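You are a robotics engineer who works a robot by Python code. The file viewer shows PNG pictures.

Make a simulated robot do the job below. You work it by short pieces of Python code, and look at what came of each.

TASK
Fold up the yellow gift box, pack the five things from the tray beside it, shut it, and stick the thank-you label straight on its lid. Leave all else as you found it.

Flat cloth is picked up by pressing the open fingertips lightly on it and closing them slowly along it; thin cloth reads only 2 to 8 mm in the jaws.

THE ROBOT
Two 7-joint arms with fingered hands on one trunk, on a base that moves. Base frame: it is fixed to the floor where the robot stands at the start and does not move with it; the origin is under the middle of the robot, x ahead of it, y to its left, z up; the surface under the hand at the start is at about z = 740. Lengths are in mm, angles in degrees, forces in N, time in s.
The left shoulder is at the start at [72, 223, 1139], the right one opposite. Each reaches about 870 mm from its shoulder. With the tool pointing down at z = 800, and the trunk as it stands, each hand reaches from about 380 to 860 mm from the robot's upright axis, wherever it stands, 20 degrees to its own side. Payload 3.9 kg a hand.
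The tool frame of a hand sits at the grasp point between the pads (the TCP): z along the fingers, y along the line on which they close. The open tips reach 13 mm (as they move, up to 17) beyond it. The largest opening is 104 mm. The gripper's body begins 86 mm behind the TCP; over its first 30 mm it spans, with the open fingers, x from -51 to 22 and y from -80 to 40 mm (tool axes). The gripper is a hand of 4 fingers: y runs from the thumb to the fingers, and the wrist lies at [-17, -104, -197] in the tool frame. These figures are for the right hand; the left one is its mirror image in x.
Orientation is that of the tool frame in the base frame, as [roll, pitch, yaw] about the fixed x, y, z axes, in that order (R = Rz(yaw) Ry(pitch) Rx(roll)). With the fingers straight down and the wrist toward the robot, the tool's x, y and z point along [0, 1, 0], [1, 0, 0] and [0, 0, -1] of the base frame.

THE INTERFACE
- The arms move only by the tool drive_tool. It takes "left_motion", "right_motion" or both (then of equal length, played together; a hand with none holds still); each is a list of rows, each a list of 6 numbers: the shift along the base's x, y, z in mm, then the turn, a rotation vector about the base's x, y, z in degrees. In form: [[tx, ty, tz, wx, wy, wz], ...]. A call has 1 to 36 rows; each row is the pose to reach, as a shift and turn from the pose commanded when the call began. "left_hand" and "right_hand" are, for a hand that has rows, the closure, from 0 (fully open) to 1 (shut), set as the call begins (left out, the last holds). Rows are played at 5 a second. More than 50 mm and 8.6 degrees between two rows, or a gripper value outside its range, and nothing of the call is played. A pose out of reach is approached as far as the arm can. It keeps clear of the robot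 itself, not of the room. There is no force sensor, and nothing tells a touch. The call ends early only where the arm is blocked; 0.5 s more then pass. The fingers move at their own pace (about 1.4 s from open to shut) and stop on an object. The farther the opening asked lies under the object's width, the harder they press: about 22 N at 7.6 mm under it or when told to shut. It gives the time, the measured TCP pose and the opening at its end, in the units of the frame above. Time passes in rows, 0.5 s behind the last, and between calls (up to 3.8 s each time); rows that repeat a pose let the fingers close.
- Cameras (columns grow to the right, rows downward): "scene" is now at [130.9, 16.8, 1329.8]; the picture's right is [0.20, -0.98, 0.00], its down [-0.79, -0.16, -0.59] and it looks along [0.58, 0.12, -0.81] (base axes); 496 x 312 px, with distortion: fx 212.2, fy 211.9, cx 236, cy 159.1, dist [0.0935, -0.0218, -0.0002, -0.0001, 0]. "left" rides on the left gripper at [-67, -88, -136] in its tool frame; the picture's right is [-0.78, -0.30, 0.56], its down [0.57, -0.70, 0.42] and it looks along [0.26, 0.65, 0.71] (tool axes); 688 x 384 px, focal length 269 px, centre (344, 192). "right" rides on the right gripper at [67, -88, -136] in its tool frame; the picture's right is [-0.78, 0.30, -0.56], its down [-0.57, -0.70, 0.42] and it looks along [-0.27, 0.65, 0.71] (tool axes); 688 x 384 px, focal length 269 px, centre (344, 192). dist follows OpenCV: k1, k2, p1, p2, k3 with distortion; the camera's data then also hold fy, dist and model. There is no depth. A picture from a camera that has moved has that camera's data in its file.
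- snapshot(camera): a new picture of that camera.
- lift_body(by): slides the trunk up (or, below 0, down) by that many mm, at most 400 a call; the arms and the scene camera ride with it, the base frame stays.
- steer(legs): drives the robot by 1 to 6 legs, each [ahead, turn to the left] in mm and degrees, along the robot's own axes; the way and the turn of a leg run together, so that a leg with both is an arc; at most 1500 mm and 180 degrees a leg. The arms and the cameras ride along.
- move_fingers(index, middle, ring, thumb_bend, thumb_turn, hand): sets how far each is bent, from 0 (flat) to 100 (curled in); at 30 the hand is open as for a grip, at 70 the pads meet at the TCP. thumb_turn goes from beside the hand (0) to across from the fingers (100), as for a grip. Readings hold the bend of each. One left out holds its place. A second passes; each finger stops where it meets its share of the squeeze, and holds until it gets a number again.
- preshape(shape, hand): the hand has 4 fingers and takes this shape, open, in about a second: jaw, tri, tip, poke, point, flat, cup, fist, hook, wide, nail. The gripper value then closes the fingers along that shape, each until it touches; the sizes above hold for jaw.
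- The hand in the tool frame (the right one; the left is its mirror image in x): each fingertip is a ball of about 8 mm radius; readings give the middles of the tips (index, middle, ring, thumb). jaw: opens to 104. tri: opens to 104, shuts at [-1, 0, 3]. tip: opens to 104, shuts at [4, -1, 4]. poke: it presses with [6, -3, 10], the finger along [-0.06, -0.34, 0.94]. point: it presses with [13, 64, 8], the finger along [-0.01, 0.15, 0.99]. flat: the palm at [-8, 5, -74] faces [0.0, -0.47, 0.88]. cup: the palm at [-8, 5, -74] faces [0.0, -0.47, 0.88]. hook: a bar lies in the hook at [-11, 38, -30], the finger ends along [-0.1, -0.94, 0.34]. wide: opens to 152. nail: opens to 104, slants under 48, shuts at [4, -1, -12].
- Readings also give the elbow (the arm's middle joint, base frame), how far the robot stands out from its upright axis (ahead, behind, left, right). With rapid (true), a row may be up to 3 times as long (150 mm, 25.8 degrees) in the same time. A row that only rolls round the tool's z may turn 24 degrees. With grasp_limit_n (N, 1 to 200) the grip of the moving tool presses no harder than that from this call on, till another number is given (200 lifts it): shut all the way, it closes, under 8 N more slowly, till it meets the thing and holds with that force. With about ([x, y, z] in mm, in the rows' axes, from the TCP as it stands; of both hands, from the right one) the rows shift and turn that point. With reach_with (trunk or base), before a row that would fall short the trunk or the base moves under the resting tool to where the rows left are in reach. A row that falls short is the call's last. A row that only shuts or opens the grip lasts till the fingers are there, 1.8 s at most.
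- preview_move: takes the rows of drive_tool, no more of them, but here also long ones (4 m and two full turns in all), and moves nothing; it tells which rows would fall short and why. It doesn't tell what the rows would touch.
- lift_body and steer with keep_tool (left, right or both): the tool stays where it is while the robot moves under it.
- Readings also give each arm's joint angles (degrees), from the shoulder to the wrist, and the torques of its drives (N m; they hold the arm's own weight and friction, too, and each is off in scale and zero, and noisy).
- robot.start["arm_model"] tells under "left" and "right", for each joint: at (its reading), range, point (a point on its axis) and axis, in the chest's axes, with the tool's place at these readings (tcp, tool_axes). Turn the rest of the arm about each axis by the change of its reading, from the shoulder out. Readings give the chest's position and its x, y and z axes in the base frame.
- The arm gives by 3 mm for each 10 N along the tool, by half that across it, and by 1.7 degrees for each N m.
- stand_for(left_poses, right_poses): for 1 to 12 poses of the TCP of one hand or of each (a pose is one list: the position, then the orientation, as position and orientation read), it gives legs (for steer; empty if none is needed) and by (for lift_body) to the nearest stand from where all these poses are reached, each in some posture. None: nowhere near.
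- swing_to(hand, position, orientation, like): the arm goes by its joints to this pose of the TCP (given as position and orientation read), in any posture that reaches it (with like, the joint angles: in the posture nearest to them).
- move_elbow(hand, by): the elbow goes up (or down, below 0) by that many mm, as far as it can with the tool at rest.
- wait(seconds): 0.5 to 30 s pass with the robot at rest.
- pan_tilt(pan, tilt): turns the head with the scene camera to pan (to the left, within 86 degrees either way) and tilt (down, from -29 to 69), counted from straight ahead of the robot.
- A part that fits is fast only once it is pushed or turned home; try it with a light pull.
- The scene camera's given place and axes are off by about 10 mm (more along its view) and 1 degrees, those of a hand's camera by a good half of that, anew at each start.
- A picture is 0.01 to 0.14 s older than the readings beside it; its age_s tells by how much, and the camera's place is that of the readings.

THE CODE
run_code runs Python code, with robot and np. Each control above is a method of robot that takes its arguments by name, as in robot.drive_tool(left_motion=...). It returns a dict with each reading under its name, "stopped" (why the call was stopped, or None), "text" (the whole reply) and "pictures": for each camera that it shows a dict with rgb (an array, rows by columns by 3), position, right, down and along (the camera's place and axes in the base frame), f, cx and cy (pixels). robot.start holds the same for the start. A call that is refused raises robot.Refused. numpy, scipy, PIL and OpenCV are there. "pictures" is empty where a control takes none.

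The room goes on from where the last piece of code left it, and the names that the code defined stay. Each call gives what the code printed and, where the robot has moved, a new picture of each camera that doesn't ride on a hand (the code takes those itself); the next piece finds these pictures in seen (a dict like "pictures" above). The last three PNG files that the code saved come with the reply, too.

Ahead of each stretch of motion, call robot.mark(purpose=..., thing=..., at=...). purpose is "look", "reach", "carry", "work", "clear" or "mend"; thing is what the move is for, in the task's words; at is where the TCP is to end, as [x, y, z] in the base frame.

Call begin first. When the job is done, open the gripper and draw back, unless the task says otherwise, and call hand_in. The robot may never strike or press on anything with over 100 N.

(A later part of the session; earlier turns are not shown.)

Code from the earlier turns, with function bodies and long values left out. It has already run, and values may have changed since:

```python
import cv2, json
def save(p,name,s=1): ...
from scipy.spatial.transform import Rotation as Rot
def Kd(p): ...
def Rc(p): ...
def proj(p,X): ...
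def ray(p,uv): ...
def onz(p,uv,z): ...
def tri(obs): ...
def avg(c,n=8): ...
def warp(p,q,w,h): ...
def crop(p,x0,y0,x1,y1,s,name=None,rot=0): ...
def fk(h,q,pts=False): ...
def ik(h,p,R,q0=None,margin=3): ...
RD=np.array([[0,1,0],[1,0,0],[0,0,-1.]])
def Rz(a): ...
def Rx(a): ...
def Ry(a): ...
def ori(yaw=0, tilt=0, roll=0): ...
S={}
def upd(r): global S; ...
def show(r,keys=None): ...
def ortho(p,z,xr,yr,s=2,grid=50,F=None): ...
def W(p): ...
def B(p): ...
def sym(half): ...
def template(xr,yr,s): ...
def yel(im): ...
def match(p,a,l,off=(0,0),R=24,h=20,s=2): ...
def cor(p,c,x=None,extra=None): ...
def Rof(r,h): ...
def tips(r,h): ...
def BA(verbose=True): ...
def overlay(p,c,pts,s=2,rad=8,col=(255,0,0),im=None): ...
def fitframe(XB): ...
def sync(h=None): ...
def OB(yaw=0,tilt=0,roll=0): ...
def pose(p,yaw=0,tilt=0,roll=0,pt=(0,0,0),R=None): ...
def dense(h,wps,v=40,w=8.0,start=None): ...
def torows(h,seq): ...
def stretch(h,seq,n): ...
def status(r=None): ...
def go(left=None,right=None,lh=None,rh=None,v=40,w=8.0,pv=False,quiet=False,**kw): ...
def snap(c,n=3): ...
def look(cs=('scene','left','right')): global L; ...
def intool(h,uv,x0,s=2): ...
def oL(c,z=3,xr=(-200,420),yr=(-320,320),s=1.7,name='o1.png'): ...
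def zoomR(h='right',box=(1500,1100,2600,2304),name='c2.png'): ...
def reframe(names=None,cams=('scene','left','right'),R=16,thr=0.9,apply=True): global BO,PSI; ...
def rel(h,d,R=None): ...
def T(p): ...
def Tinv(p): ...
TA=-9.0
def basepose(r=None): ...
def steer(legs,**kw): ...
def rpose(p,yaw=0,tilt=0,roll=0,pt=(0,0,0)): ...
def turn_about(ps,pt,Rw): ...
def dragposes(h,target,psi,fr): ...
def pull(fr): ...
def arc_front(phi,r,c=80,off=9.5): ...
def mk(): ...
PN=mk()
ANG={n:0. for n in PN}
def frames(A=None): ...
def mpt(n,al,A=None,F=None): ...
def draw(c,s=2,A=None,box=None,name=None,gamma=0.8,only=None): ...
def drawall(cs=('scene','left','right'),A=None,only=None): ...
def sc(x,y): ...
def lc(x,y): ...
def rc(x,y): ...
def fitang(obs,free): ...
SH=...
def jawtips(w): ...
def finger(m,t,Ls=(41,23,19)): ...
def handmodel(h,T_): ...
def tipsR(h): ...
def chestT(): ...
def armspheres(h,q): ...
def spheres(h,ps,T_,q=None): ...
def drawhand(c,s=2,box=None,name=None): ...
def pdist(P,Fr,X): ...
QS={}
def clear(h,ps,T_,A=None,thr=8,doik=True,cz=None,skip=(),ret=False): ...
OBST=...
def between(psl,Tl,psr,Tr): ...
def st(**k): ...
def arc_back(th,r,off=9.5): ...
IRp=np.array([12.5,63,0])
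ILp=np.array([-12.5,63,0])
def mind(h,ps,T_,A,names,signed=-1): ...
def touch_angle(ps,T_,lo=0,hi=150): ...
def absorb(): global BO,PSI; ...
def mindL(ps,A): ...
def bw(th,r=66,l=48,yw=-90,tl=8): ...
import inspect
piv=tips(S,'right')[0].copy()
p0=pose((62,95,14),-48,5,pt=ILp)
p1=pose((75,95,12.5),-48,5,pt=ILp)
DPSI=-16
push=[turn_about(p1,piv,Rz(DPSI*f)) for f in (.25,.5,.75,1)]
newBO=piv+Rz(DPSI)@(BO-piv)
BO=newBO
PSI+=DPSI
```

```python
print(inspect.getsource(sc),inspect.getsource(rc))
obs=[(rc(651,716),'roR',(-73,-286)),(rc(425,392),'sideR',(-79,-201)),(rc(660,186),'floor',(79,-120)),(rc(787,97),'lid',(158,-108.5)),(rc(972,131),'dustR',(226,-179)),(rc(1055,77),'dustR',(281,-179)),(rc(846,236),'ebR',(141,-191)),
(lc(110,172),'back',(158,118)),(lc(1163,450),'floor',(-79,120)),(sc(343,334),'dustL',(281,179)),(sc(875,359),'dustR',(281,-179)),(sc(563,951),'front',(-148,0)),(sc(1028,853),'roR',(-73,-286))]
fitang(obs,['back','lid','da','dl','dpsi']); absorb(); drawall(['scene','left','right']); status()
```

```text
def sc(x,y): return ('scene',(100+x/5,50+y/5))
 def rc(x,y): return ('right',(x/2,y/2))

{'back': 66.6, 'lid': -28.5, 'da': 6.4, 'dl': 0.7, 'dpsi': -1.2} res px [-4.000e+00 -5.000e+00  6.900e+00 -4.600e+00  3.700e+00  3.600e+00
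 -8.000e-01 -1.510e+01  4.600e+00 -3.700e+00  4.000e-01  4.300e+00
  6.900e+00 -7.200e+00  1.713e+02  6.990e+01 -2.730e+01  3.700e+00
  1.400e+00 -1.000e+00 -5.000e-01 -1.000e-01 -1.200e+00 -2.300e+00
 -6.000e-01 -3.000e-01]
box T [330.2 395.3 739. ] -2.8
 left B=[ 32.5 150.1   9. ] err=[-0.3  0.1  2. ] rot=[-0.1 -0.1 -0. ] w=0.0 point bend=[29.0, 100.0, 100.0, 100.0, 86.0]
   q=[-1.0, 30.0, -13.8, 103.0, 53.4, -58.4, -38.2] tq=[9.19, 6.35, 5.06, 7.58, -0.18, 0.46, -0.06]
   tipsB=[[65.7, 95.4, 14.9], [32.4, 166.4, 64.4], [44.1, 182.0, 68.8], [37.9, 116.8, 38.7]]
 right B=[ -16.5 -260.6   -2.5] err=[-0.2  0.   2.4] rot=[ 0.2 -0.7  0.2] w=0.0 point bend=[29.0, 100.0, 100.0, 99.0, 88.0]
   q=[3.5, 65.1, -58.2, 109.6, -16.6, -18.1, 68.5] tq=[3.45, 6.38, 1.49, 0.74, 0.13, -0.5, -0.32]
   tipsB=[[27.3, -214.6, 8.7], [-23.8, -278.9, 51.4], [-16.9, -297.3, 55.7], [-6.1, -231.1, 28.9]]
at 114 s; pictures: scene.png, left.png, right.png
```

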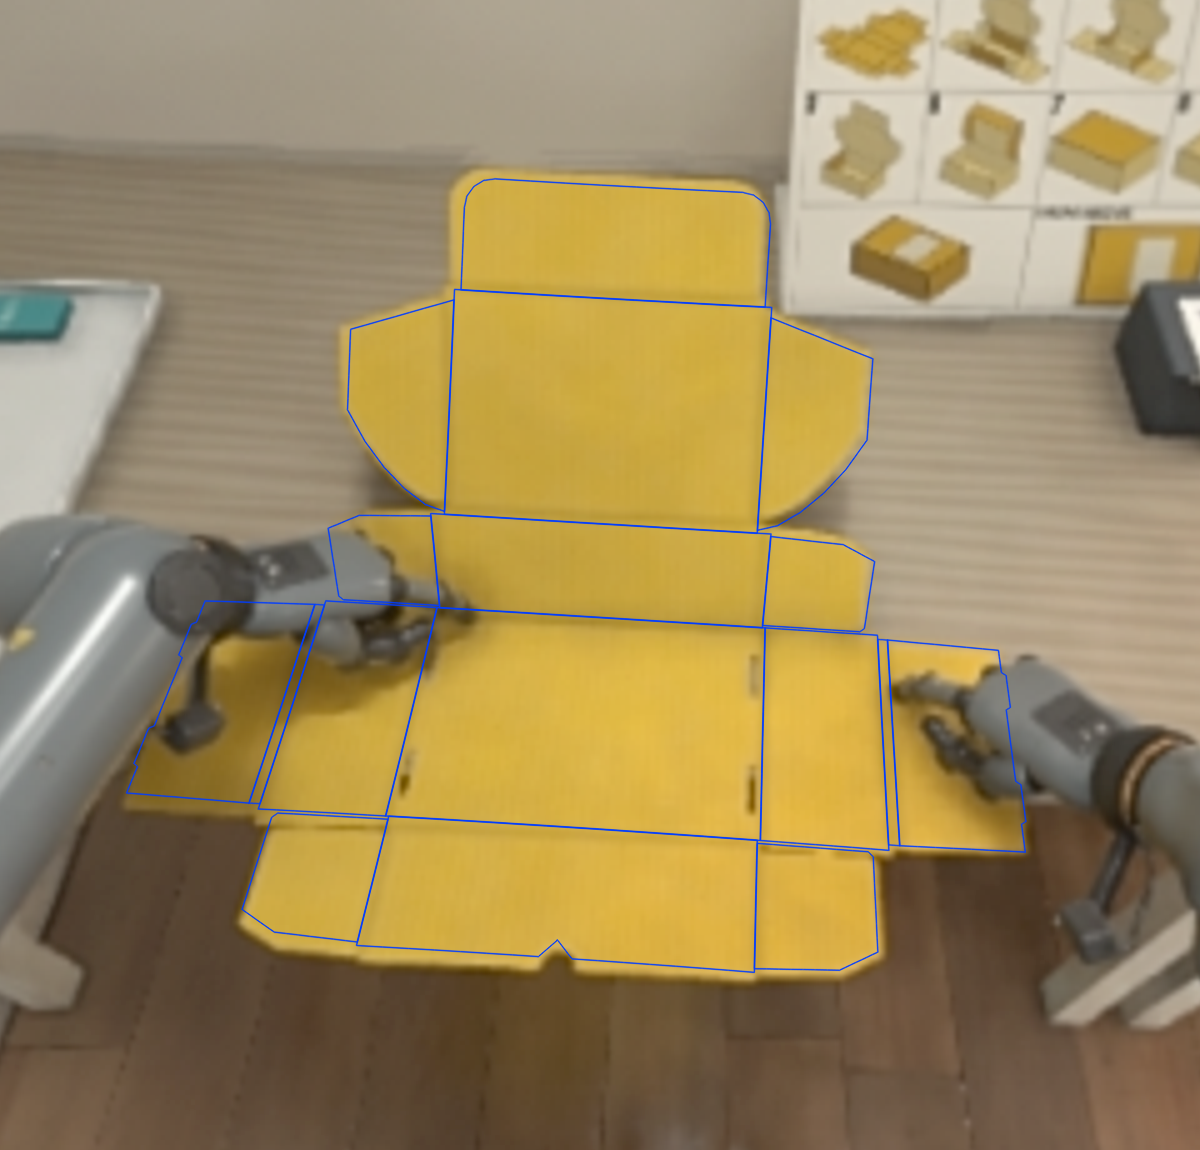

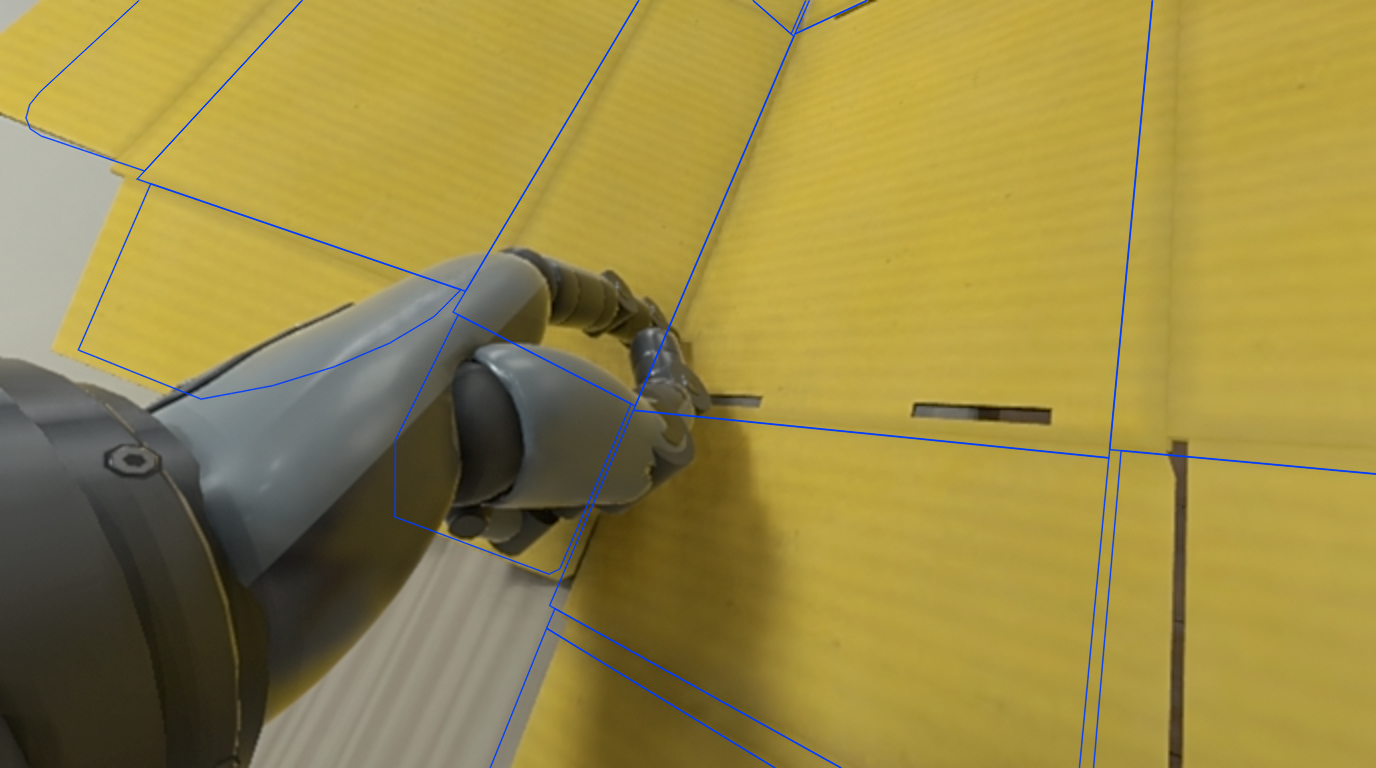

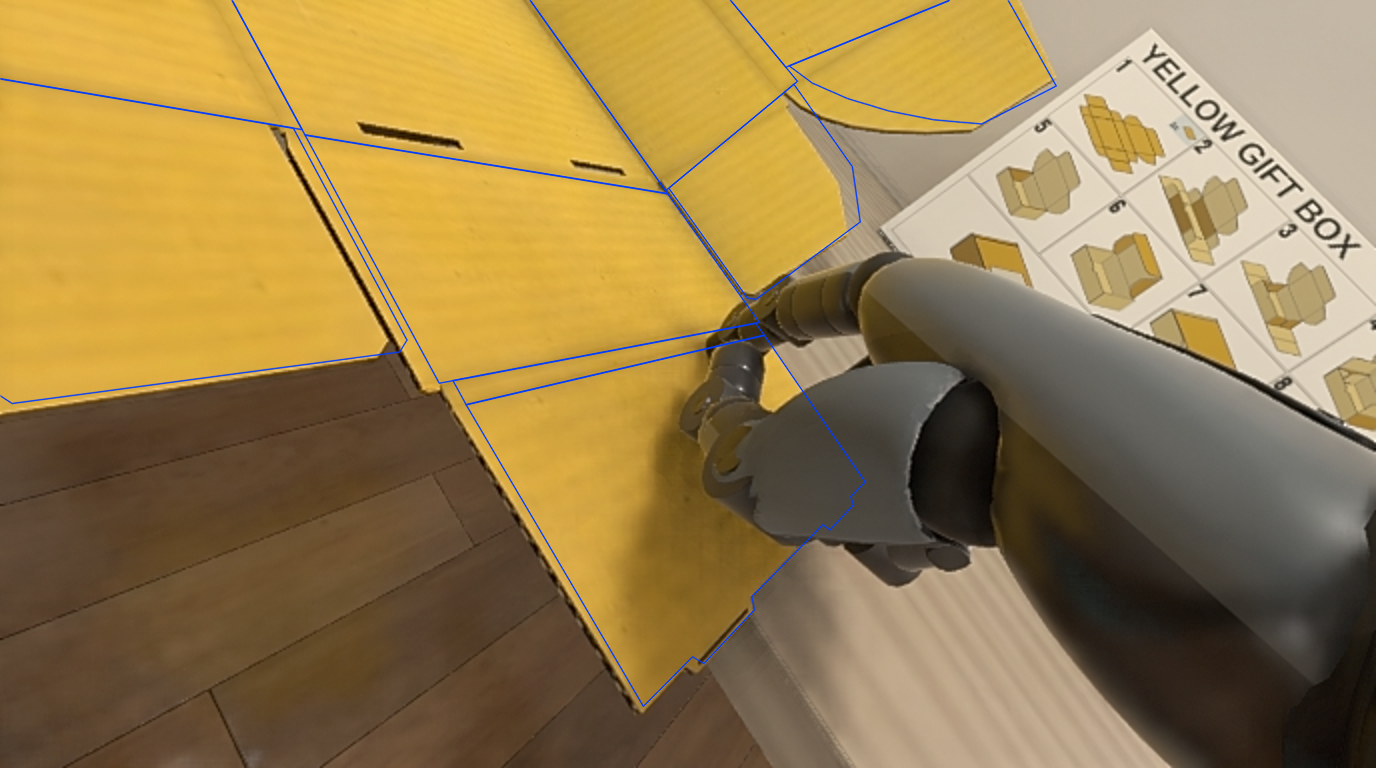

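```python
obs[7]=(lc(110,172),'lid',(312,108.5)); obs[8]=(lc(1170,447),'floor',(-79,120))
fitang(obs,['back','lid','da','dl','dpsi']); absorb(); drawall(['scene','right']); status()
```

```text
{'back': 48.4, 'lid': -0.2, 'da': -7.4, 'dl': -0.8, 'dpsi': 1.3} res px [-2.3  1.5  3.7  1.   0.3  2.4 -4.5 -0.5 -0.4 -0.2  0.   0.3  1.6 -0.1
 -0.1 -0.2 -0.1  2.5 -0.3 -0.7 -1.7 -1.3 -0.1  0.4  0.2  0. ]
box T [322.8 394.9 739. ] -1.5
 left B=[ 43.3 150.    9. ] err=[-0.3  0.1  2. ] rot=[-0.1 -0.1 -0. ] w=0.0 point bend=[29.0, 100.0, 100.0, 100.0, 86.0]
   q=[-1.0, 30.0, -13.8, 103.0, 53.4, -58.4, -38.2] tq=[9.19, 6.35, 5.06, 7.58, -0.18, 0.46, -0.06]
   tipsB=[[75.3, 94.5, 14.9], [43.5, 166.3, 64.4], [55.6, 181.6, 68.8], [48.0, 116.5, 38.7]]
 right B=[ -15.  -259.5   -2.5] err=[-0.2  0.   2.4] rot=[ 0.2 -0.7  0.2] w=0.0 point bend=[29.0, 100.0, 100.0, 99.0, 88.0]
   q=[3.5, 65.1, -58.2, 109.6, -16.6, -18.1, 68.5] tq=[3.45, 6.38, 1.49, 0.74, 0.13, -0.5, -0.32]
   tipsB=[[29.8, -214.5, 8.7], [-22.8, -277.7, 51.4], [-16.3, -296.2, 55.7], [-3.9, -230.3, 28.9]]
at 114 s; pictures: scene.png, right.png
```

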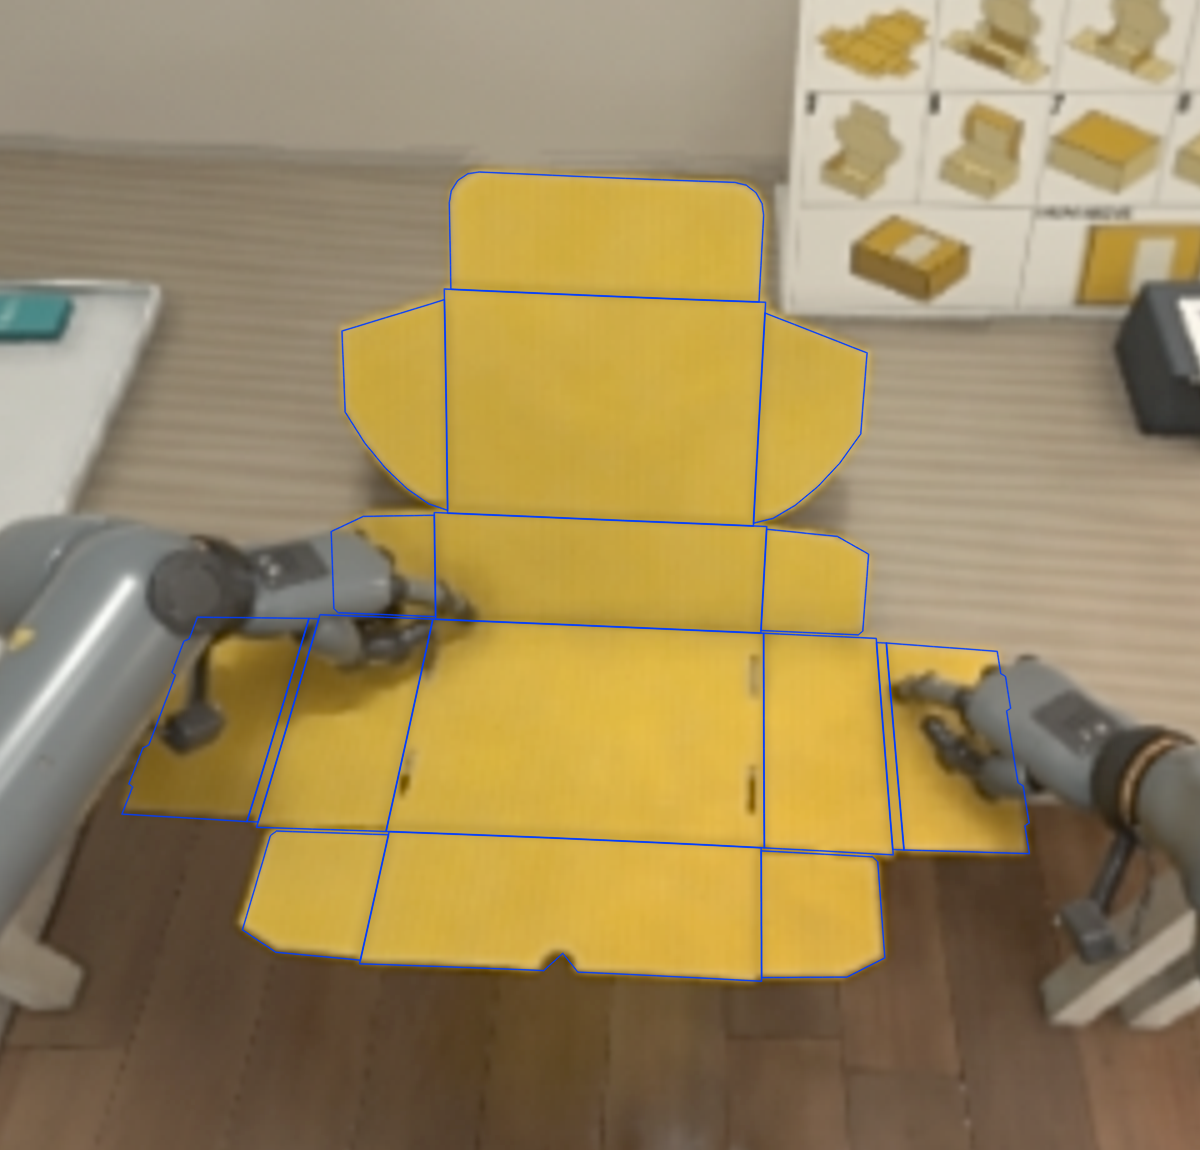

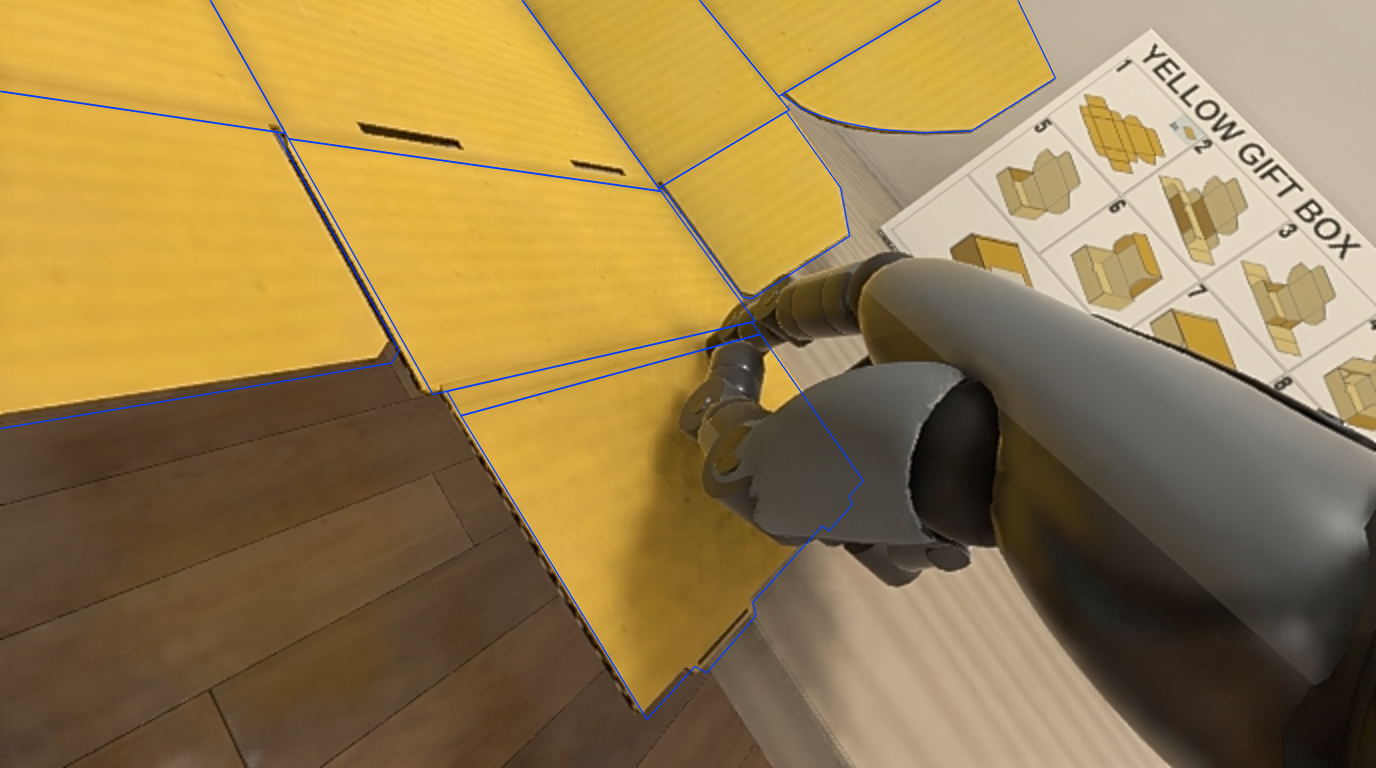

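```python
ANG['back']=58
holdL=pose((24,30,4.5),-80,3,pt=ILp)
QS.clear(); print(clear('left',holdL,SH['point'],st(front=172)))
def fpath(phi,l=-40,r=66,y0=65,y1=65,t0=58,t1=0):
    a,z=arc_front(phi,r,-79.6); f=np.clip((phi-15)/150,0,1)
    return pose((a,l,z),y0+(y1-y0)*f,t0+(t1-t0)*f,pt=IRp)
for phi in(-18,0,20,40,60,80,100,120,140,155,170):
    p=fpath(phi); print(phi,B(p[0]+p[1]@IRp).round(0),clear('right',p,SH['point'],st(front=max(phi,0))),between(holdL,SH['point'],p,SH['point']))
```

```text
ik0 el96 w-72 floor+indexT:-7 TABLE indexT:-4
-18 [-139.  -40.  -28.] ik0 el62 w58 front-indexM:-2 front-indexP:-2 efR-palm:1 efR-middleP:1 hands indexT/indexT:165
0 [-146.  -40.   -8.] ik0 el70 w54 front-middleP:-11 front+indexM:-8 efR-palm:-11 efR-middleP:-9 hands indexT/indexT:168
20 [-145.  -40.   15.] ik0 el80 w48 front-indexM:-10 front-indexT:-10 efR-palm:-13 efR+ringP:-11 hands indexM/indexT:167
40 [-136.  -40.   37.] ik0 el94 w33 front-ringP:-11 front-indexM:-8 efR-ringP:-9 efR+palm:-7 hands indexM/indexT:159
60 [-121.  -40.   54.] ik0 el104 w19 front+ringM:-7 front+ringP:-7 efR-ringM:-7 efR+ringP:-4 hands indexP/indexT:146
80 [-100.  -40.   65.] ik0 el112 w7 front+ringM:-8 front+ringP:-4 efR+ringM:-9 efR-ringT:-6 hands indexP/indexT:129
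100 [-77. -40.  68.] ik0 el116 w-4 front-ringM:-9 front+ringP:-6 efR-ringM:-8 efR-ringT:-4 hands indexP/indexT:110
120 [-55. -40.  63.] ik0 el118 w-13 front-indexT:-0 front-ringP:4 efR-ringM:6 efR-ringT:8 hands indexP/indexT:92
140 [-35. -40.  51.] ik0 el118 w-20 front-indexT:-0 hands indexM/indexT:78
155 [-24. -40.  38.] ik0 el117 w-25 front-indexT:-0 hands indexM/indexT:69
170 [-16. -40.  22.] ik0 el114 w-28 front-indexT:-0 hands indexM/indexT:63
at 114 s; pictures: none, as the robot has not moved
```

```python
A_,tg_=handmodel('right',SH['point'])
for a,t in zip(A_,tg_): print(t,a.round(0),end='; ')
```

```text
indexP [ 11.  33. -78.  11.]; indexP [ 11.  40. -69.  11.]; indexP [ 11.  47. -60.  10.]; indexP [ 12.  54. -51.  10.]; indexP [ 12.  61. -42.  10.]; indexM [ 12.  61. -42.  10.]; indexM [ 12.  63. -31.   9.]; indexM [ 12.  65. -19.   8.]; indexT [ 12.  65. -19.   8.]; indexT [12. 64. -9.  8.]; indexT [12. 63. -0.  8.]; middleP [-11.  33. -78.  11.]; middleP [-11.  31. -67.  11.]; middleP [-11.  29. -56.  10.]; middleP [-11.  27. -45.  10.]; middleP [-11.  24. -34.  10.]; middleM [-11.  24. -34.  10.]; middleM [-11.  13. -36.   9.]; middleM [-11.   1. -38.   8.]; middleT [-11.   1. -38.   8.]; middleT [-11.  -3. -47.   8.]; middleT [-11.  -6. -56.   8.]; ringP [-33.  29. -81.  11.]; ringP [-33.  26. -70.  11.]; ringP [-32.  24. -59.  10.]; ringP [-32.  21. -48.  10.]; ringP [-32.  19. -37.  10.]; ringM [-32.  19. -37.  10.]; ringM [-31.   7. -40.   9.]; ringM [-31.  -4. -43.   8.]; ringT [-31.  -4. -43.   8.]; ringT [-30.  -7. -52.   8.]; ringT [-30. -10. -62.   8.]; thumbB [  4. -12. -88.  17.]; thumbB [  6. -14. -73.  16.]; thumbB [  9. -15. -57.  15.]; thumbB [ 11. -17. -42.  14.]; thumbP [ 11. -17. -42.  12.]; thumbP [ 13.  -9. -38.  11.]; thumbP [ 14.  -1.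 -33.  11.]; thumbP [ 16.   7. -28.  10.]; thumbT [ 16.   7. -28.  10.]; thumbT [ 18.  18. -27.   9.]; thumbT [ 19.  30. -26.   8.]; palm [  8.  30. -80.  13.]; palm [  5.  14. -89.  14.]; palm [  2.  -2. -98.  15.]; palm [  -0.  -19. -106.   16.]; palm [  -3.  -35. -115.   17.]; palm [-12.  30. -80.  13.]; palm [-12.  14. -89.  14.]; palm [-12.  -2. -98.  15.]; palm [ -13.  -19. -106.   16.]; palm [ -13.  -35. -115.   17.]; palm [-34.  30. -80.  13.]; palm [-32.  14. -89.  14.]; palm [-29.  -2. -98.  15.]; palm [ -26.  -19. -106.   16.]; palm [ -24.  -35. -115.   17.]; wristring [ -17.  -50. -125.   29.]; wristring [ -17.  -68. -149.   30.]; wrist [ -17.  -86. -173.   40.]; wrist [ -17.  -99. -190.   41.]; wrist [ -17. -112. -208.   41.]; wrist [ -17. -125. -225.   42.]; cam [  70.  -94. -143.   21.]; camarm [  11.  -62. -141.    8.]; camarm [  34.  -77. -144.    8.]; camarm [  57.  -93. -146.    8.];
at 114 s; pictures: none, as the robot has not moved
```

```python
from scipy import ndimage
def mkgrid():
    G={}
    for n,P in PN.items():
        poly=P['poly'][:,:2]; lo=poly.min(0)-90; hi=poly.max(0)+90; sz=np.ceil(hi-lo).astype(int)+1
        im=np.ones((sz[1],sz[0]),np.uint8); cv2.fillPoly(im,[((poly-lo)*16).astype(np.int32)],0,shift=4)
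        G[n]=(lo,ndimage.distance_transform_edt(im).astype(np.float32))
    return G
GR=mkgrid()
def pd_all(X,r,A,names=None):
    # X (...,3) in box frame -> dict of distances
    F=frames(A); out={}
    for n in (names or PN):
        R,t=F[n]; Y=(X-t)@R; lo,g=GR[n]
        i=np.clip(np.rint(Y[...,0]-lo[0]).astype(int),0,g.shape[1]-1); j=np.clip(np.rint(Y[...,1]-lo[1]).astype(int),0,g.shape[0]-1)
        out[n]=np.hypot(g[j,i],Y[...,2])-1.5-r
    return out
def oriset(yaws,tilts,rolls):
    O=np.array([(y,t,r) for y in yaws for t in tilts for r in rolls],float)
    return O,np.array([Rz(y)@Rx(r)@Ry(-t)@RD for y,t,r in O])
def score(h,Rs,tip,T_,pt,A,touch=('indexT',),soft=('indexM',),other=None,cap=14,pan=None):
    M,tg=handmodel(h,T_); X=np.asarray(tip,float)+np.einsum('nij,kj->nki',Rs,M[:,:3]-np.asarray(pt,float)); r=M[:,3]
    D=pd_all(X,r,A); bon=np.array([cap if t in touch else (8 if t in soft else 0) for t in tg])
    d=np.full(X.shape[:2],99.)
    for n,v in D.items(): d=np.minimum(d,v+(bon if (pan is None or n in pan) else bon*.5))
    Tx=T(W(X.reshape(-1,3))).reshape(X.shape)
    d=np.minimum(d,np.hypot(np.maximum(286-Tx[...,0],0),np.maximum(X[...,2],0))-r+bon*.5)
    for nm,lo,hi in OBST: d=np.minimum(d,np.linalg.norm(np.maximum(np.maximum(lo-Tx,Tx-hi),0),axis=-1)-r-15)
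    ob=T(basepose()[0]); big=np.array([t in('wrist','cam','wristring') for t in tg])
    d[:,big]=np.minimum(d[:,big],np.hypot(Tx[:,big,0]-ob[0],Tx[:,big,1]-ob[1])-r[big]-185)
    if other is not None:
        Y=other; dd=np.full(d.shape,99.)
        for y in Y: dd=np.minimum(dd,np.linalg.norm(X-y[:3],axis=-1)-y[3])
        d=np.minimum(d,dd-r-12)
    return np.minimum(d.min(1),cap)
def hsph(h,ps,T_):
    X,tg=spheres(h,ps,T_); X[:,:3]=B(X[:,:3]); return X[::2]
def plan(h,steps,O,Rs,T_,pt,pref,wc=6,wp=0.25,start=None,**kw):
    # steps: list of (tip,A); DP over orientations
    Q=Rot.from_matrix(Rs).as_quat(); Dm=2*np.degrees(np.arccos(np.clip(np.abs(Q@Q.T),0,1))).astype(np.float32)
    ang=lambda R: 2*np.degrees(np.arccos(np.clip(np.abs(Q@Rot.from_matrix(R).as_quat()),0,1)))
    pc=ang(ori(*pref))*wp; cap=kw.get('cap',14)
    Cs=[score(h,Rs,s[0],T_,pt,s[1],**{**kw,**(s[2] if len(s)>2 else {})}) for s in steps]
    cost=lambda c: wc*(cap-c)+wc*3*np.maximum(5-c,0)+pc
    V=cost(Cs[0])+(0 if start is None else ang(Rz(-PSI)@start)*.5); bk=[]; E=Dm+Dm**2/25
    for c in Cs[1:]:
        Z=V[:,None]+E; b=Z.argmin(0); V=Z.min(0)+cost(c); bk.append(b)
    i=V.argmin(); idx=[i]
    for b in bk[::-1]: i=b[i]; idx.append(i)
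    idx=idx[::-1]
    for s,i,c in zip(steps,idx,Cs): print(np.round(s[0]),O[i],round(c[i],1),'best',round(c.max(),1))
    return [tuple(O[i]) for i in idx]
O,Rs=oriset(range(-20,101,10),range(-20,91,10),range(-60,61,15))
def ftip(phi,l=-40,r=66): a,z=arc_front(phi,r,-79.6); return (a,l,z)
phis=(-18,20,40,60,80,100,120,140,155,170)
steps=[(ftip(p),st(front=max(p,0))) for p in phis]
o=plan('right',steps,O,Rs,SH['point'],IRp,(45,20,0),other=hsph('left',holdL,SH['point']),pan=['front'])
```

```text
[-139.  -40.  -28.] [ 40.  90. -30.] 14.0 best 14.0
[-145.  -40.   15.] [ 40.  90. -30.] 10.4 best 14.0
[-136.  -40.   37.] [ 30.  90. -30.] 12.3 best 14.0
[-121.  -40.   54.] [ 20.  90. -45.] 10.2 best 14.0
[-100.  -40.   65.] [ 30.  70. -45.] 12.9 best 14.0
[-77. -40.  68.] [ 30.  70. -45.] 14.0 best 14.0
[-55. -40.  63.] [ 40.  50. -45.] 14.0 best 14.0
[-35. -40.  51.] [ 50.  30. -45.] 13.9 best 13.9
[-24. -40.  38.] [ 60.  20. -45.] 13.9 best 13.9
[-16. -40.  22.] [ 70.  10. -45.] 13.9 best 13.9
at 114 s; pictures: none, as the robot has not moved
```

```python
def fpose(phi,l=-40,r=66):
    k=[-18,20,60,100,140,170,180]
    y=np.interp(phi,k,[40,38,28,32,50,62,65]); t=np.interp(phi,k,[85,85,80,62,30,10,6]); ro=np.interp(phi,k,[-32,-35,-42,-45,-42,-35,-32])
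    return pose(ftip(phi,l,r),y,t,ro,pt=IRp)
QS.clear()
up=rel('right',(0,0,35))
v1=pose((-120,-230,50),48,40,-15,pt=IRp); v2=pose((-185,-100,20),42,75,-28,pt=IRp); v3=pose((-178,-45,-28),40,85,-32,pt=IRp)
for p in dense('right',[up,v1,v2,v3,fpose(-18)],40,12): print(B(p[0]+p[1]@IRp).round(0),clear('right',p,SH['point']))
for phi in(0,20,40,60,80,100,120,140,155,170):
    p=fpose(phi); print(phi,clear('right',p,SH['point'],st(front=max(phi,0))),between(holdL,SH['point'],p,SH['point']))
go(right=[up,v1,v2,v3]+[fpose(p) for p in(-18,20,60,100,140,170)],v=60,w=15,pv=True)
```

```text
[  31. -215.   41.] ik0 el116 w-21 
[  -5. -218.   45.] ik0 el114 w-9 
[ -43. -221.   48.] ik0 el111 w6 
[ -81. -225.   49.] ik0 el108 w22 
[-120. -230.   50.] ik0 el103 w37 
[-136. -197.   44.] ik0 el96 w46 
[-152. -164.   37.] ik0 el88 w56 
[-168. -132.   29.] ik0 el77 w66 
[-185. -100.   20.] ik0 el65 w78 
[-182.  -72.   -4.] ik0 el48 w86 
[-178.  -45.  -28.] ik0 el18 w100 
[-139.  -40.  -28.] ik0 el16 w100 
0 ik0 el46 w86 front-indexM:-3 front-indexT:-3 efR-ringP:2 efR-palm:6 hands indexT/indexT:168
20 ik0 el60 w79 front-indexT:0 front-indexM:2 efR-ringP:5 efR-ringM:6 hands indexM/indexT:167
40 ik0 el75 w68 front-indexT:0 front-ringP:3 efR-ringM:5 efR-ringP:5 hands indexM/indexT:159
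60 ik0 el85 w59 front-indexT:0 front-ringM:8 hands indexP/indexT:146
80 ik0 el97 w45 front-indexT:0 hands indexP/indexT:129
100 ik0 el104 w32 front-indexT:0 hands indexP/indexT:110
120 ik0 el113 w10 front-indexT:-0 hands indexP/indexT:92
140 ik0 el116 w-11 front-indexT:-0 hands indexM/indexT:78
155 ik0 el116 w-24 front-indexT:-0 hands indexM/indexT:69
170 ik0 el114 w-36 front-indexT:-0 hands indexM/indexT:64
19 rows: every row is in reach
right fingertips at the last pose, as now bent (base frame): [[356.0, 302.0, 756.0], [303.0, 245.0, 806.0], [311.0, 234.0, 820.0], [321.0, 283.0, 770.0]]
at 114 s; pictures: scene
```

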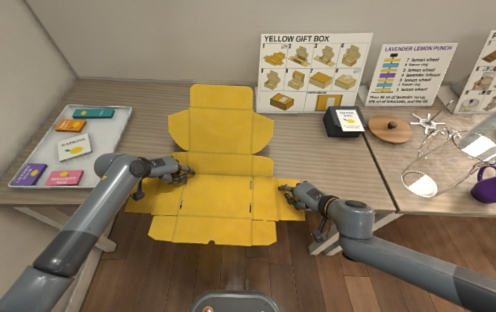

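```python
def fpose(phi,l=-40,r=66):
    k=[-18,20,60,100,140,170,180]
    y=np.interp(phi,k,[25,24,22,30,48,60,63]); t=np.interp(phi,k,[72,72,70,58,30,10,6]); ro=np.interp(phi,k,[-42,-42,-45,-45,-42,-35,-32])
    return pose(ftip(phi,l,r),y,t,ro,pt=IRp)
QS.clear()
v1=pose((-110,-220,50),45,35,-20,pt=IRp); v2=pose((-182,-90,18),32,62,-38,pt=IRp); v3=pose((-172,-45,-18),25,72,-42,pt=IRp)
for p in dense('right',[up,v1,v2,v3,fpose(-10)],40,12): print(B(p[0]+p[1]@IRp).round(0),clear('right',p,SH['point']))
for phi in(0,20,40,60,80,100,120,140,155,170):
    p=fpose(phi); print(phi,clear('right',p,SH['point'],st(front=max(phi,0))),between(holdL,SH['point'],p,SH['point']))
go(right=[up,v1,v2,v3]+[fpose(p) for p in(-10,20,60,100,140,170)],v=60,w=15,pv=True)
```

```text
[  31. -215.   41.] ik0 el116 w-21 
[ -15. -216.   46.] ik0 el115 w-9 
[ -62. -218.   49.] ik0 el112 w8 
[-110. -220.   50.] ik0 el108 w27 
[-128. -187.   43.] ik0 el104 w34 
[-146. -155.   35.] ik0 el99 w42 
[-164. -122.   27.] ik0 el91 w50 
[-182.  -90.   18.] ik0 el82 w60 
[-177.  -68.    0.] ik0 el72 w65 
[-172.  -45.  -18.] ik0 el61 w71 
[-143.  -40.  -19.] ik0 el59 w69 front-ringM:4 front-ringP:4
0 ik0 el63 w68 front-indexM:-4 front-indexT:-4 efR-ringM:4 efR-ringP:4 hands indexT/indexT:168
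20 ik0 el71 w64 front-indexT:0 front-indexM:1 hands indexM/indexT:167
40 ik0 el78 w60 front-indexT:0 front-indexM:7 hands indexM/indexT:159
60 ik0 el84 w55 front-indexT:0 hands indexP/indexT:146
80 ik0 el90 w47 front-indexT:0 hands indexP/indexT:129
100 ik0 el94 w38 front-indexT:0 hands indexP/indexT:110
120 ik0 el101 w21 front-indexT:-0 hands indexP/indexT:92
140 ik0 el106 w-0 front-indexT:-0 hands indexM/indexT:78
155 ik0 el109 w-17 front-indexT:-0 hands indexM/indexT:69
170 ik0 el111 w-32 front-indexT:-0 hands indexM/indexT:64
16 rows: every row is in reach
right fingertips at the last pose, as now bent (base frame): [[356.0, 302.0, 756.0], [301.0, 247.0, 806.0], [308.0, 235.0, 820.0], [320.0, 285.0, 770.0]]
at 114 s; pictures: scene
```

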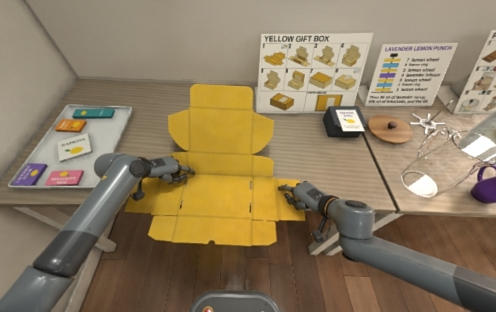

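```python
for ph in(120,140,150,160,175): print(ph,clear('left',holdL,SH['point'],st(front=ph),thr=14,skip=('floor',)))
robot.mark(purpose='reach',thing='yellow gift box',at=list(map(float,holdL[0])))
go(left=[pose((58,85,22),-68,4,pt=ILp),pose((24,30,18),-80,3,pt=ILp),(*holdL,8)],v=30)
robot.mark(purpose='reach',thing='yellow gift box',at=list(map(float,fpose(-10)[0])))
go(right=[up,v1,v2,v3,(*fpose(-10),15)],v=40)
look([]); drawall(['scene','left','right'])
```

```text
120 ik0 el96 w-72 TABLE indexT:-4
140 ik0 el96 w-72 TABLE indexT:-4
150 ik0 el96 w-72 front+thumbB:6 front+thumbP:8 efL+thumbB:9 efL+thumbP:11 TABLE indexT:-4
160 ik0 el96 w-72 front+thumbP:4 front+thumbT:4 efL-thumbB:9 efL-thumbP:11 TABLE indexT:-4
175 ik0 el96 w-72 front-thumbP:13 front-thumbT:13 TABLE indexT:-4
t 115.6 rows 7 chest z 1220.2
 left B=[26.4 94.5  6.1] err=[1.  0.3 4.9] rot=[-0.5 -0.2  0.1] w=96.1 point bend=[29.0, 100.0, 100.0, 100.0, 86.0]
   q=[10.2, 32.9, -22.6, 96.6, 69.0, -70.7, -61.3] tq=[8.03, 4.77, 4.71, 5.59, -0.11, -0.08, -0.17]
   tipsB=[[24.8, 30.8, 11.2], [35.4, 106.6, 61.9], [53.7, 113.0, 66.3], [12.9, 62.7, 34.9]]
 right B=[ -14.6 -259.2   -2.8] err=[0.3 0.3 2.1] rot=[ 0.2 -0.7  0.2] w=96.1 point bend=[30.0, 100.0, 100.0, 99.0, 88.0]
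   q=[3.7, 65.1, -58.3, 109.5, -16.5, -18.2, 68.5] tq=[2.98, 7.05, 1.04, 1.15, 0.16, -0.59, -0.34]
   tipsB=[[30.1, -215.0, 9.2], [-22.3, -277.4, 51.1], [-15.8, -295.9, 55.4], [-3.5, -230.0, 28.6]]
t 118.9 rows 14 chest z 1217.1
 left B=[26.  93.   4.4] err=[ 0.6 -1.2  3.2] rot=[-0.7 -0.2  0.1] w=0.0 point bend=[29.0, 100.0, 100.0, 100.0, 86.0]
   q=[10.1, 32.9, -22.5, 96.7, 69.3, -70.8, -61.4] tq=[8.88, 5.5, 4.47, 4.9, -0.49, -0.09, -0.17]
   tipsB=[[24.1, 29.2, 8.0], [34.9, 105.2, 60.2], [53.3, 111.7, 64.6], [12.4, 61.3, 33.3]]
 right B=[-139.1  -95.8  -59.9] err=[ 0.8 -2.8 -4.4] rot=[-0.3  0.2 -0.7] w=0.1 point bend=[30.0, 100.0, 100.0, 99.0, 88.0]
   q=[-28.2, 3.5, -35.2, 62.3, -13.8, 65.3, -46.2] tq=[-1.47, -3.23, -1.73, 4.73, -0.59, 1.12, -0.01]
   tipsB=[[-141.7, -42.9, -25.9], [-189.1, -118.8, -43.6], [-188.1, -135.4, -32.2], [-168.9, -66.8, -44.6]]
at 119 s; pictures: scene, scene.png, left.png, right.png
```

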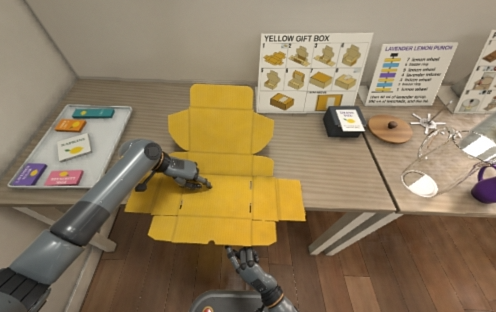

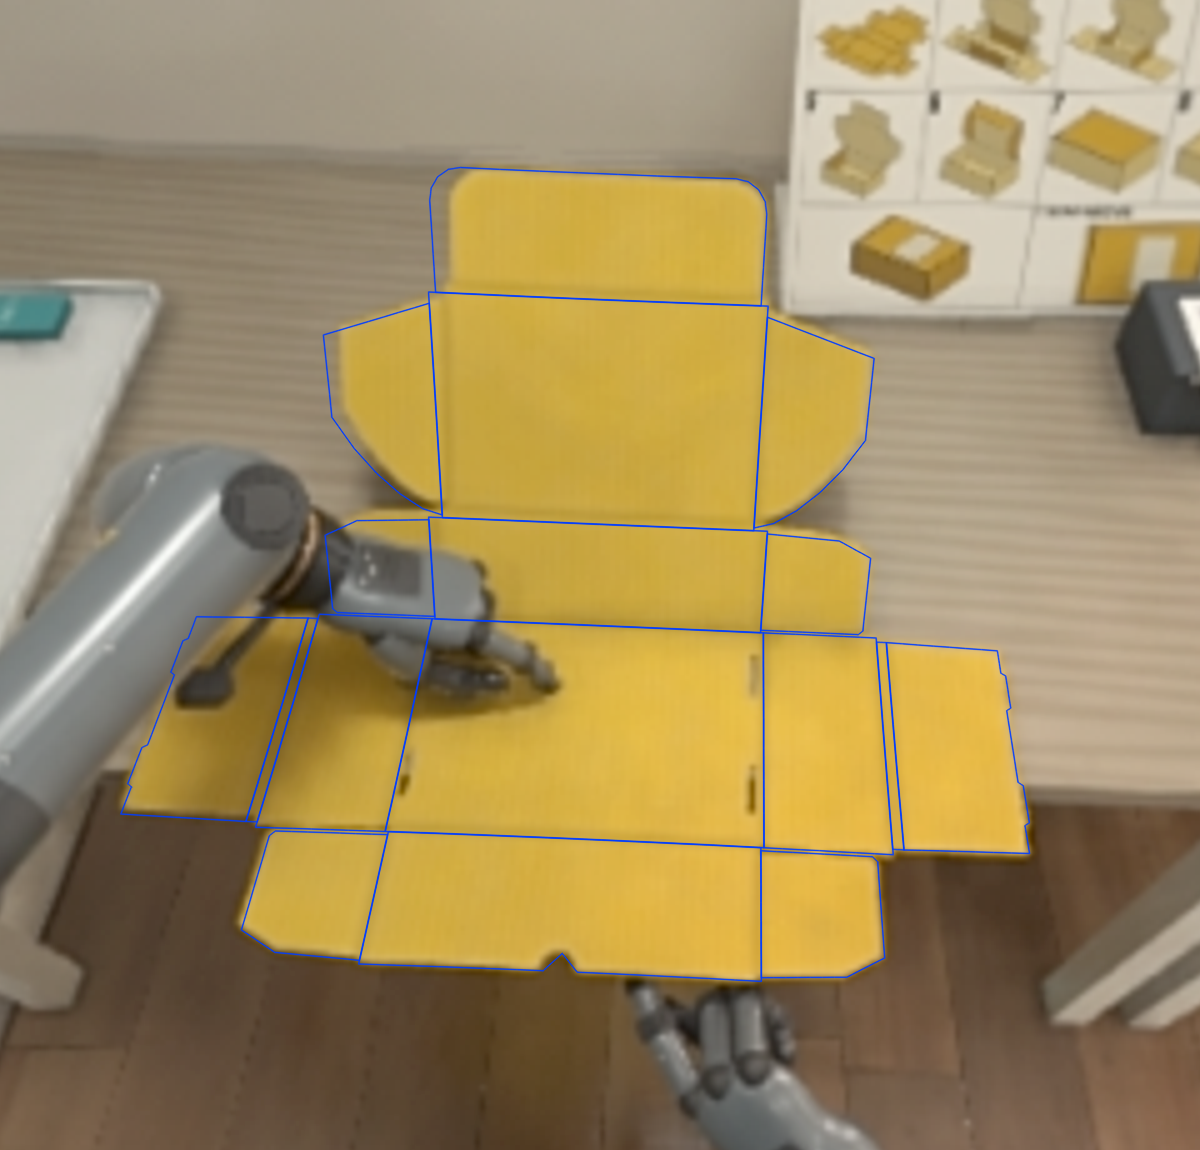

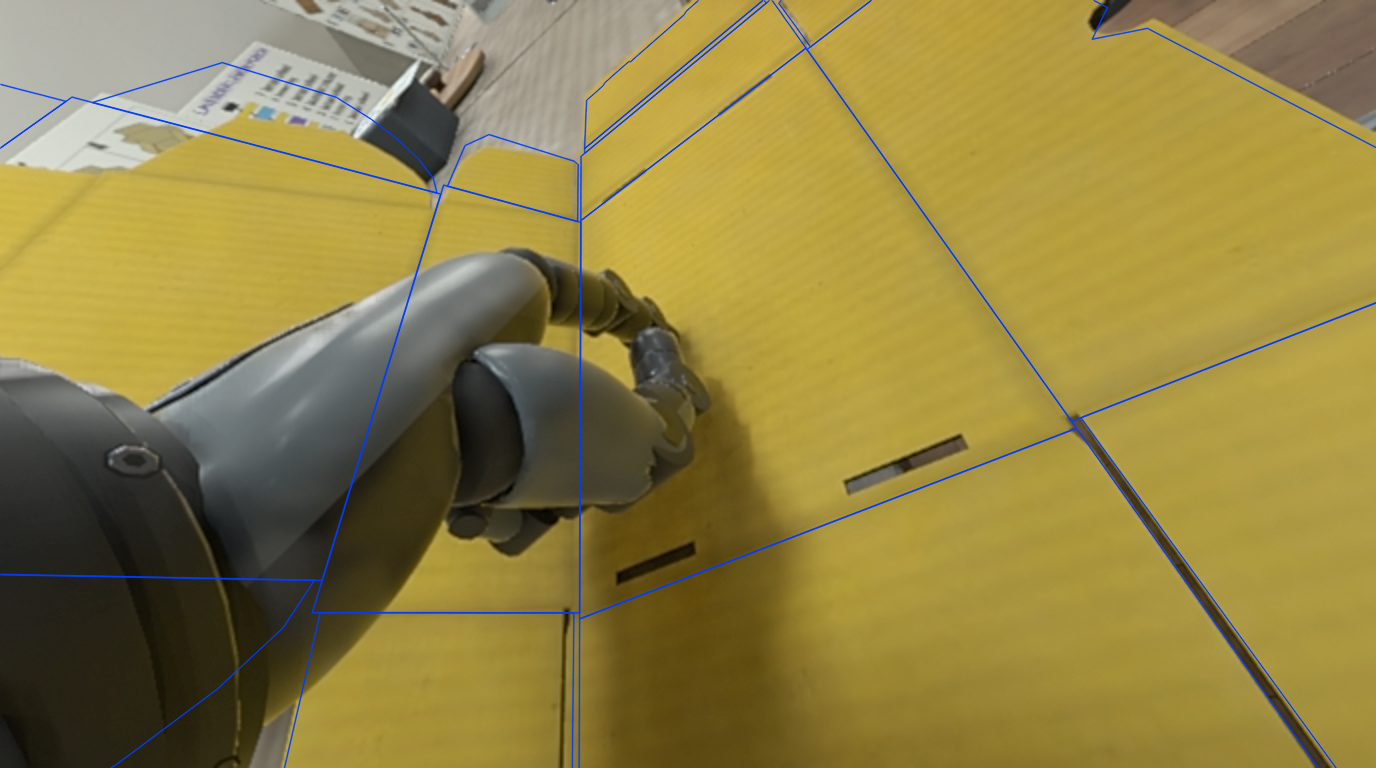

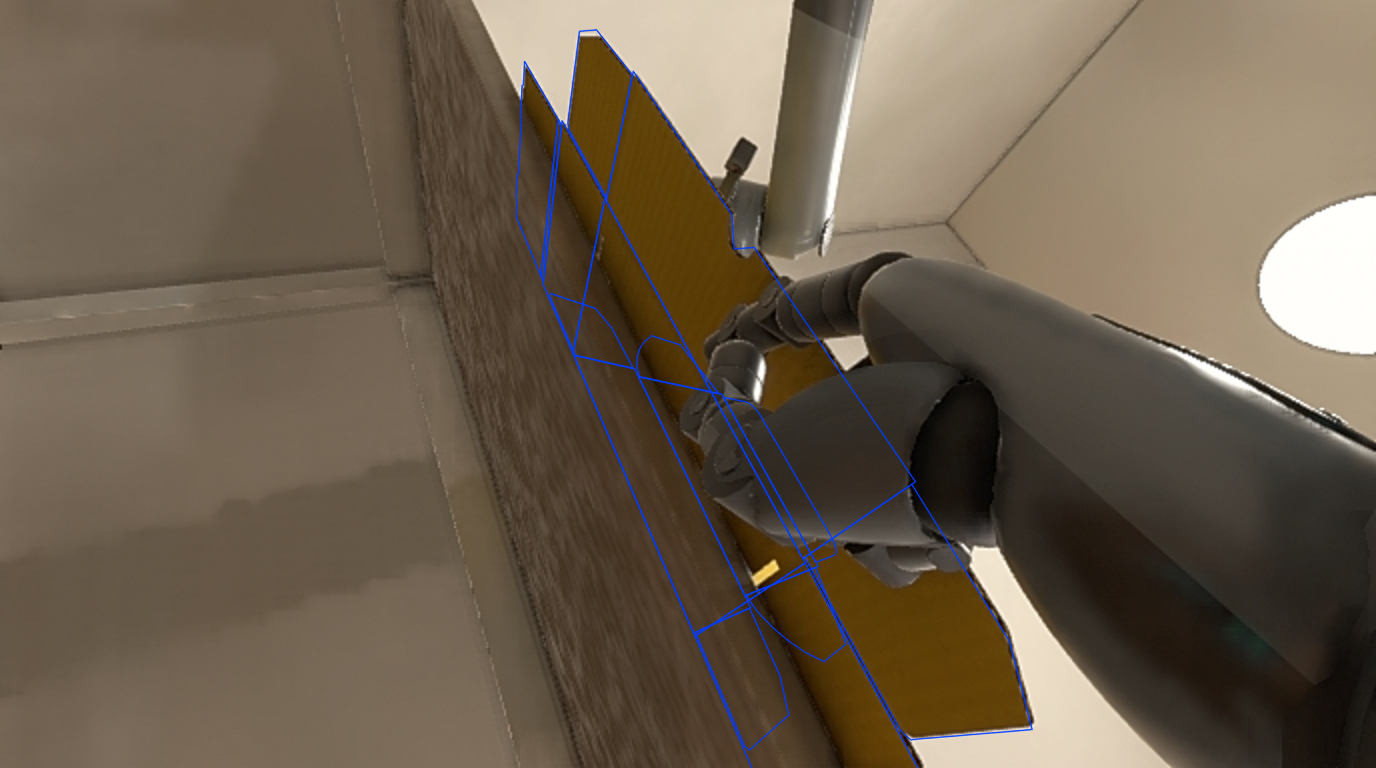

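```python
ANG['back']=48.4
robot.mark(purpose='work',thing='yellow gift box front wall',at=list(map(float,fpose(140)[0])))
go(right=[fpose(p) for p in range(0,141,10)],v=40)
ANG['front']=140
look([]); drawall(['scene','left','right'])
```

```text
t 122.4 rows 15 chest z 1218.7
 left B=[36.6 91.  21.2] err=[11.2 -3.2 20. ] rot=[-4.2 -1.1  2.7] w=0.0 point bend=[21.0, 100.0, 100.0, 100.0, 86.0]
   q=[9.9, 32.6, -19.9, 96.9, 71.8, -69.9, -61.2] tq=[-7.49, 6.6, -6.77, -1.86, -1.61, -5.28, -1.17]
   tipsB=[[37.9, 18.8, 34.0], [44.1, 107.0, 76.2], [62.0, 114.6, 80.5], [24.0, 60.5, 51.8]]
 right B=[ -55.6 -103.4   31.9] err=[-6.5 -2.5 -4.3] rot=[-0.6 -0.8 -0.7] w=95.7 point bend=[30.0, 100.0, 100.0, 99.0, 88.0]
   q=[-36.2, 7.9, -39.0, 111.5, -8.8, -4.5, -50.0] tq=[5.71, -7.16, -1.5, 11.59, -1.27, 2.58, -0.08]
   tipsB=[[-41.6, -42.3, 46.0], [-95.0, -112.5, 72.7], [-90.5, -125.5, 88.0], [-75.5, -66.9, 47.2]]
at 122 s; pictures: scene, scene.png, left.png, right.png
```

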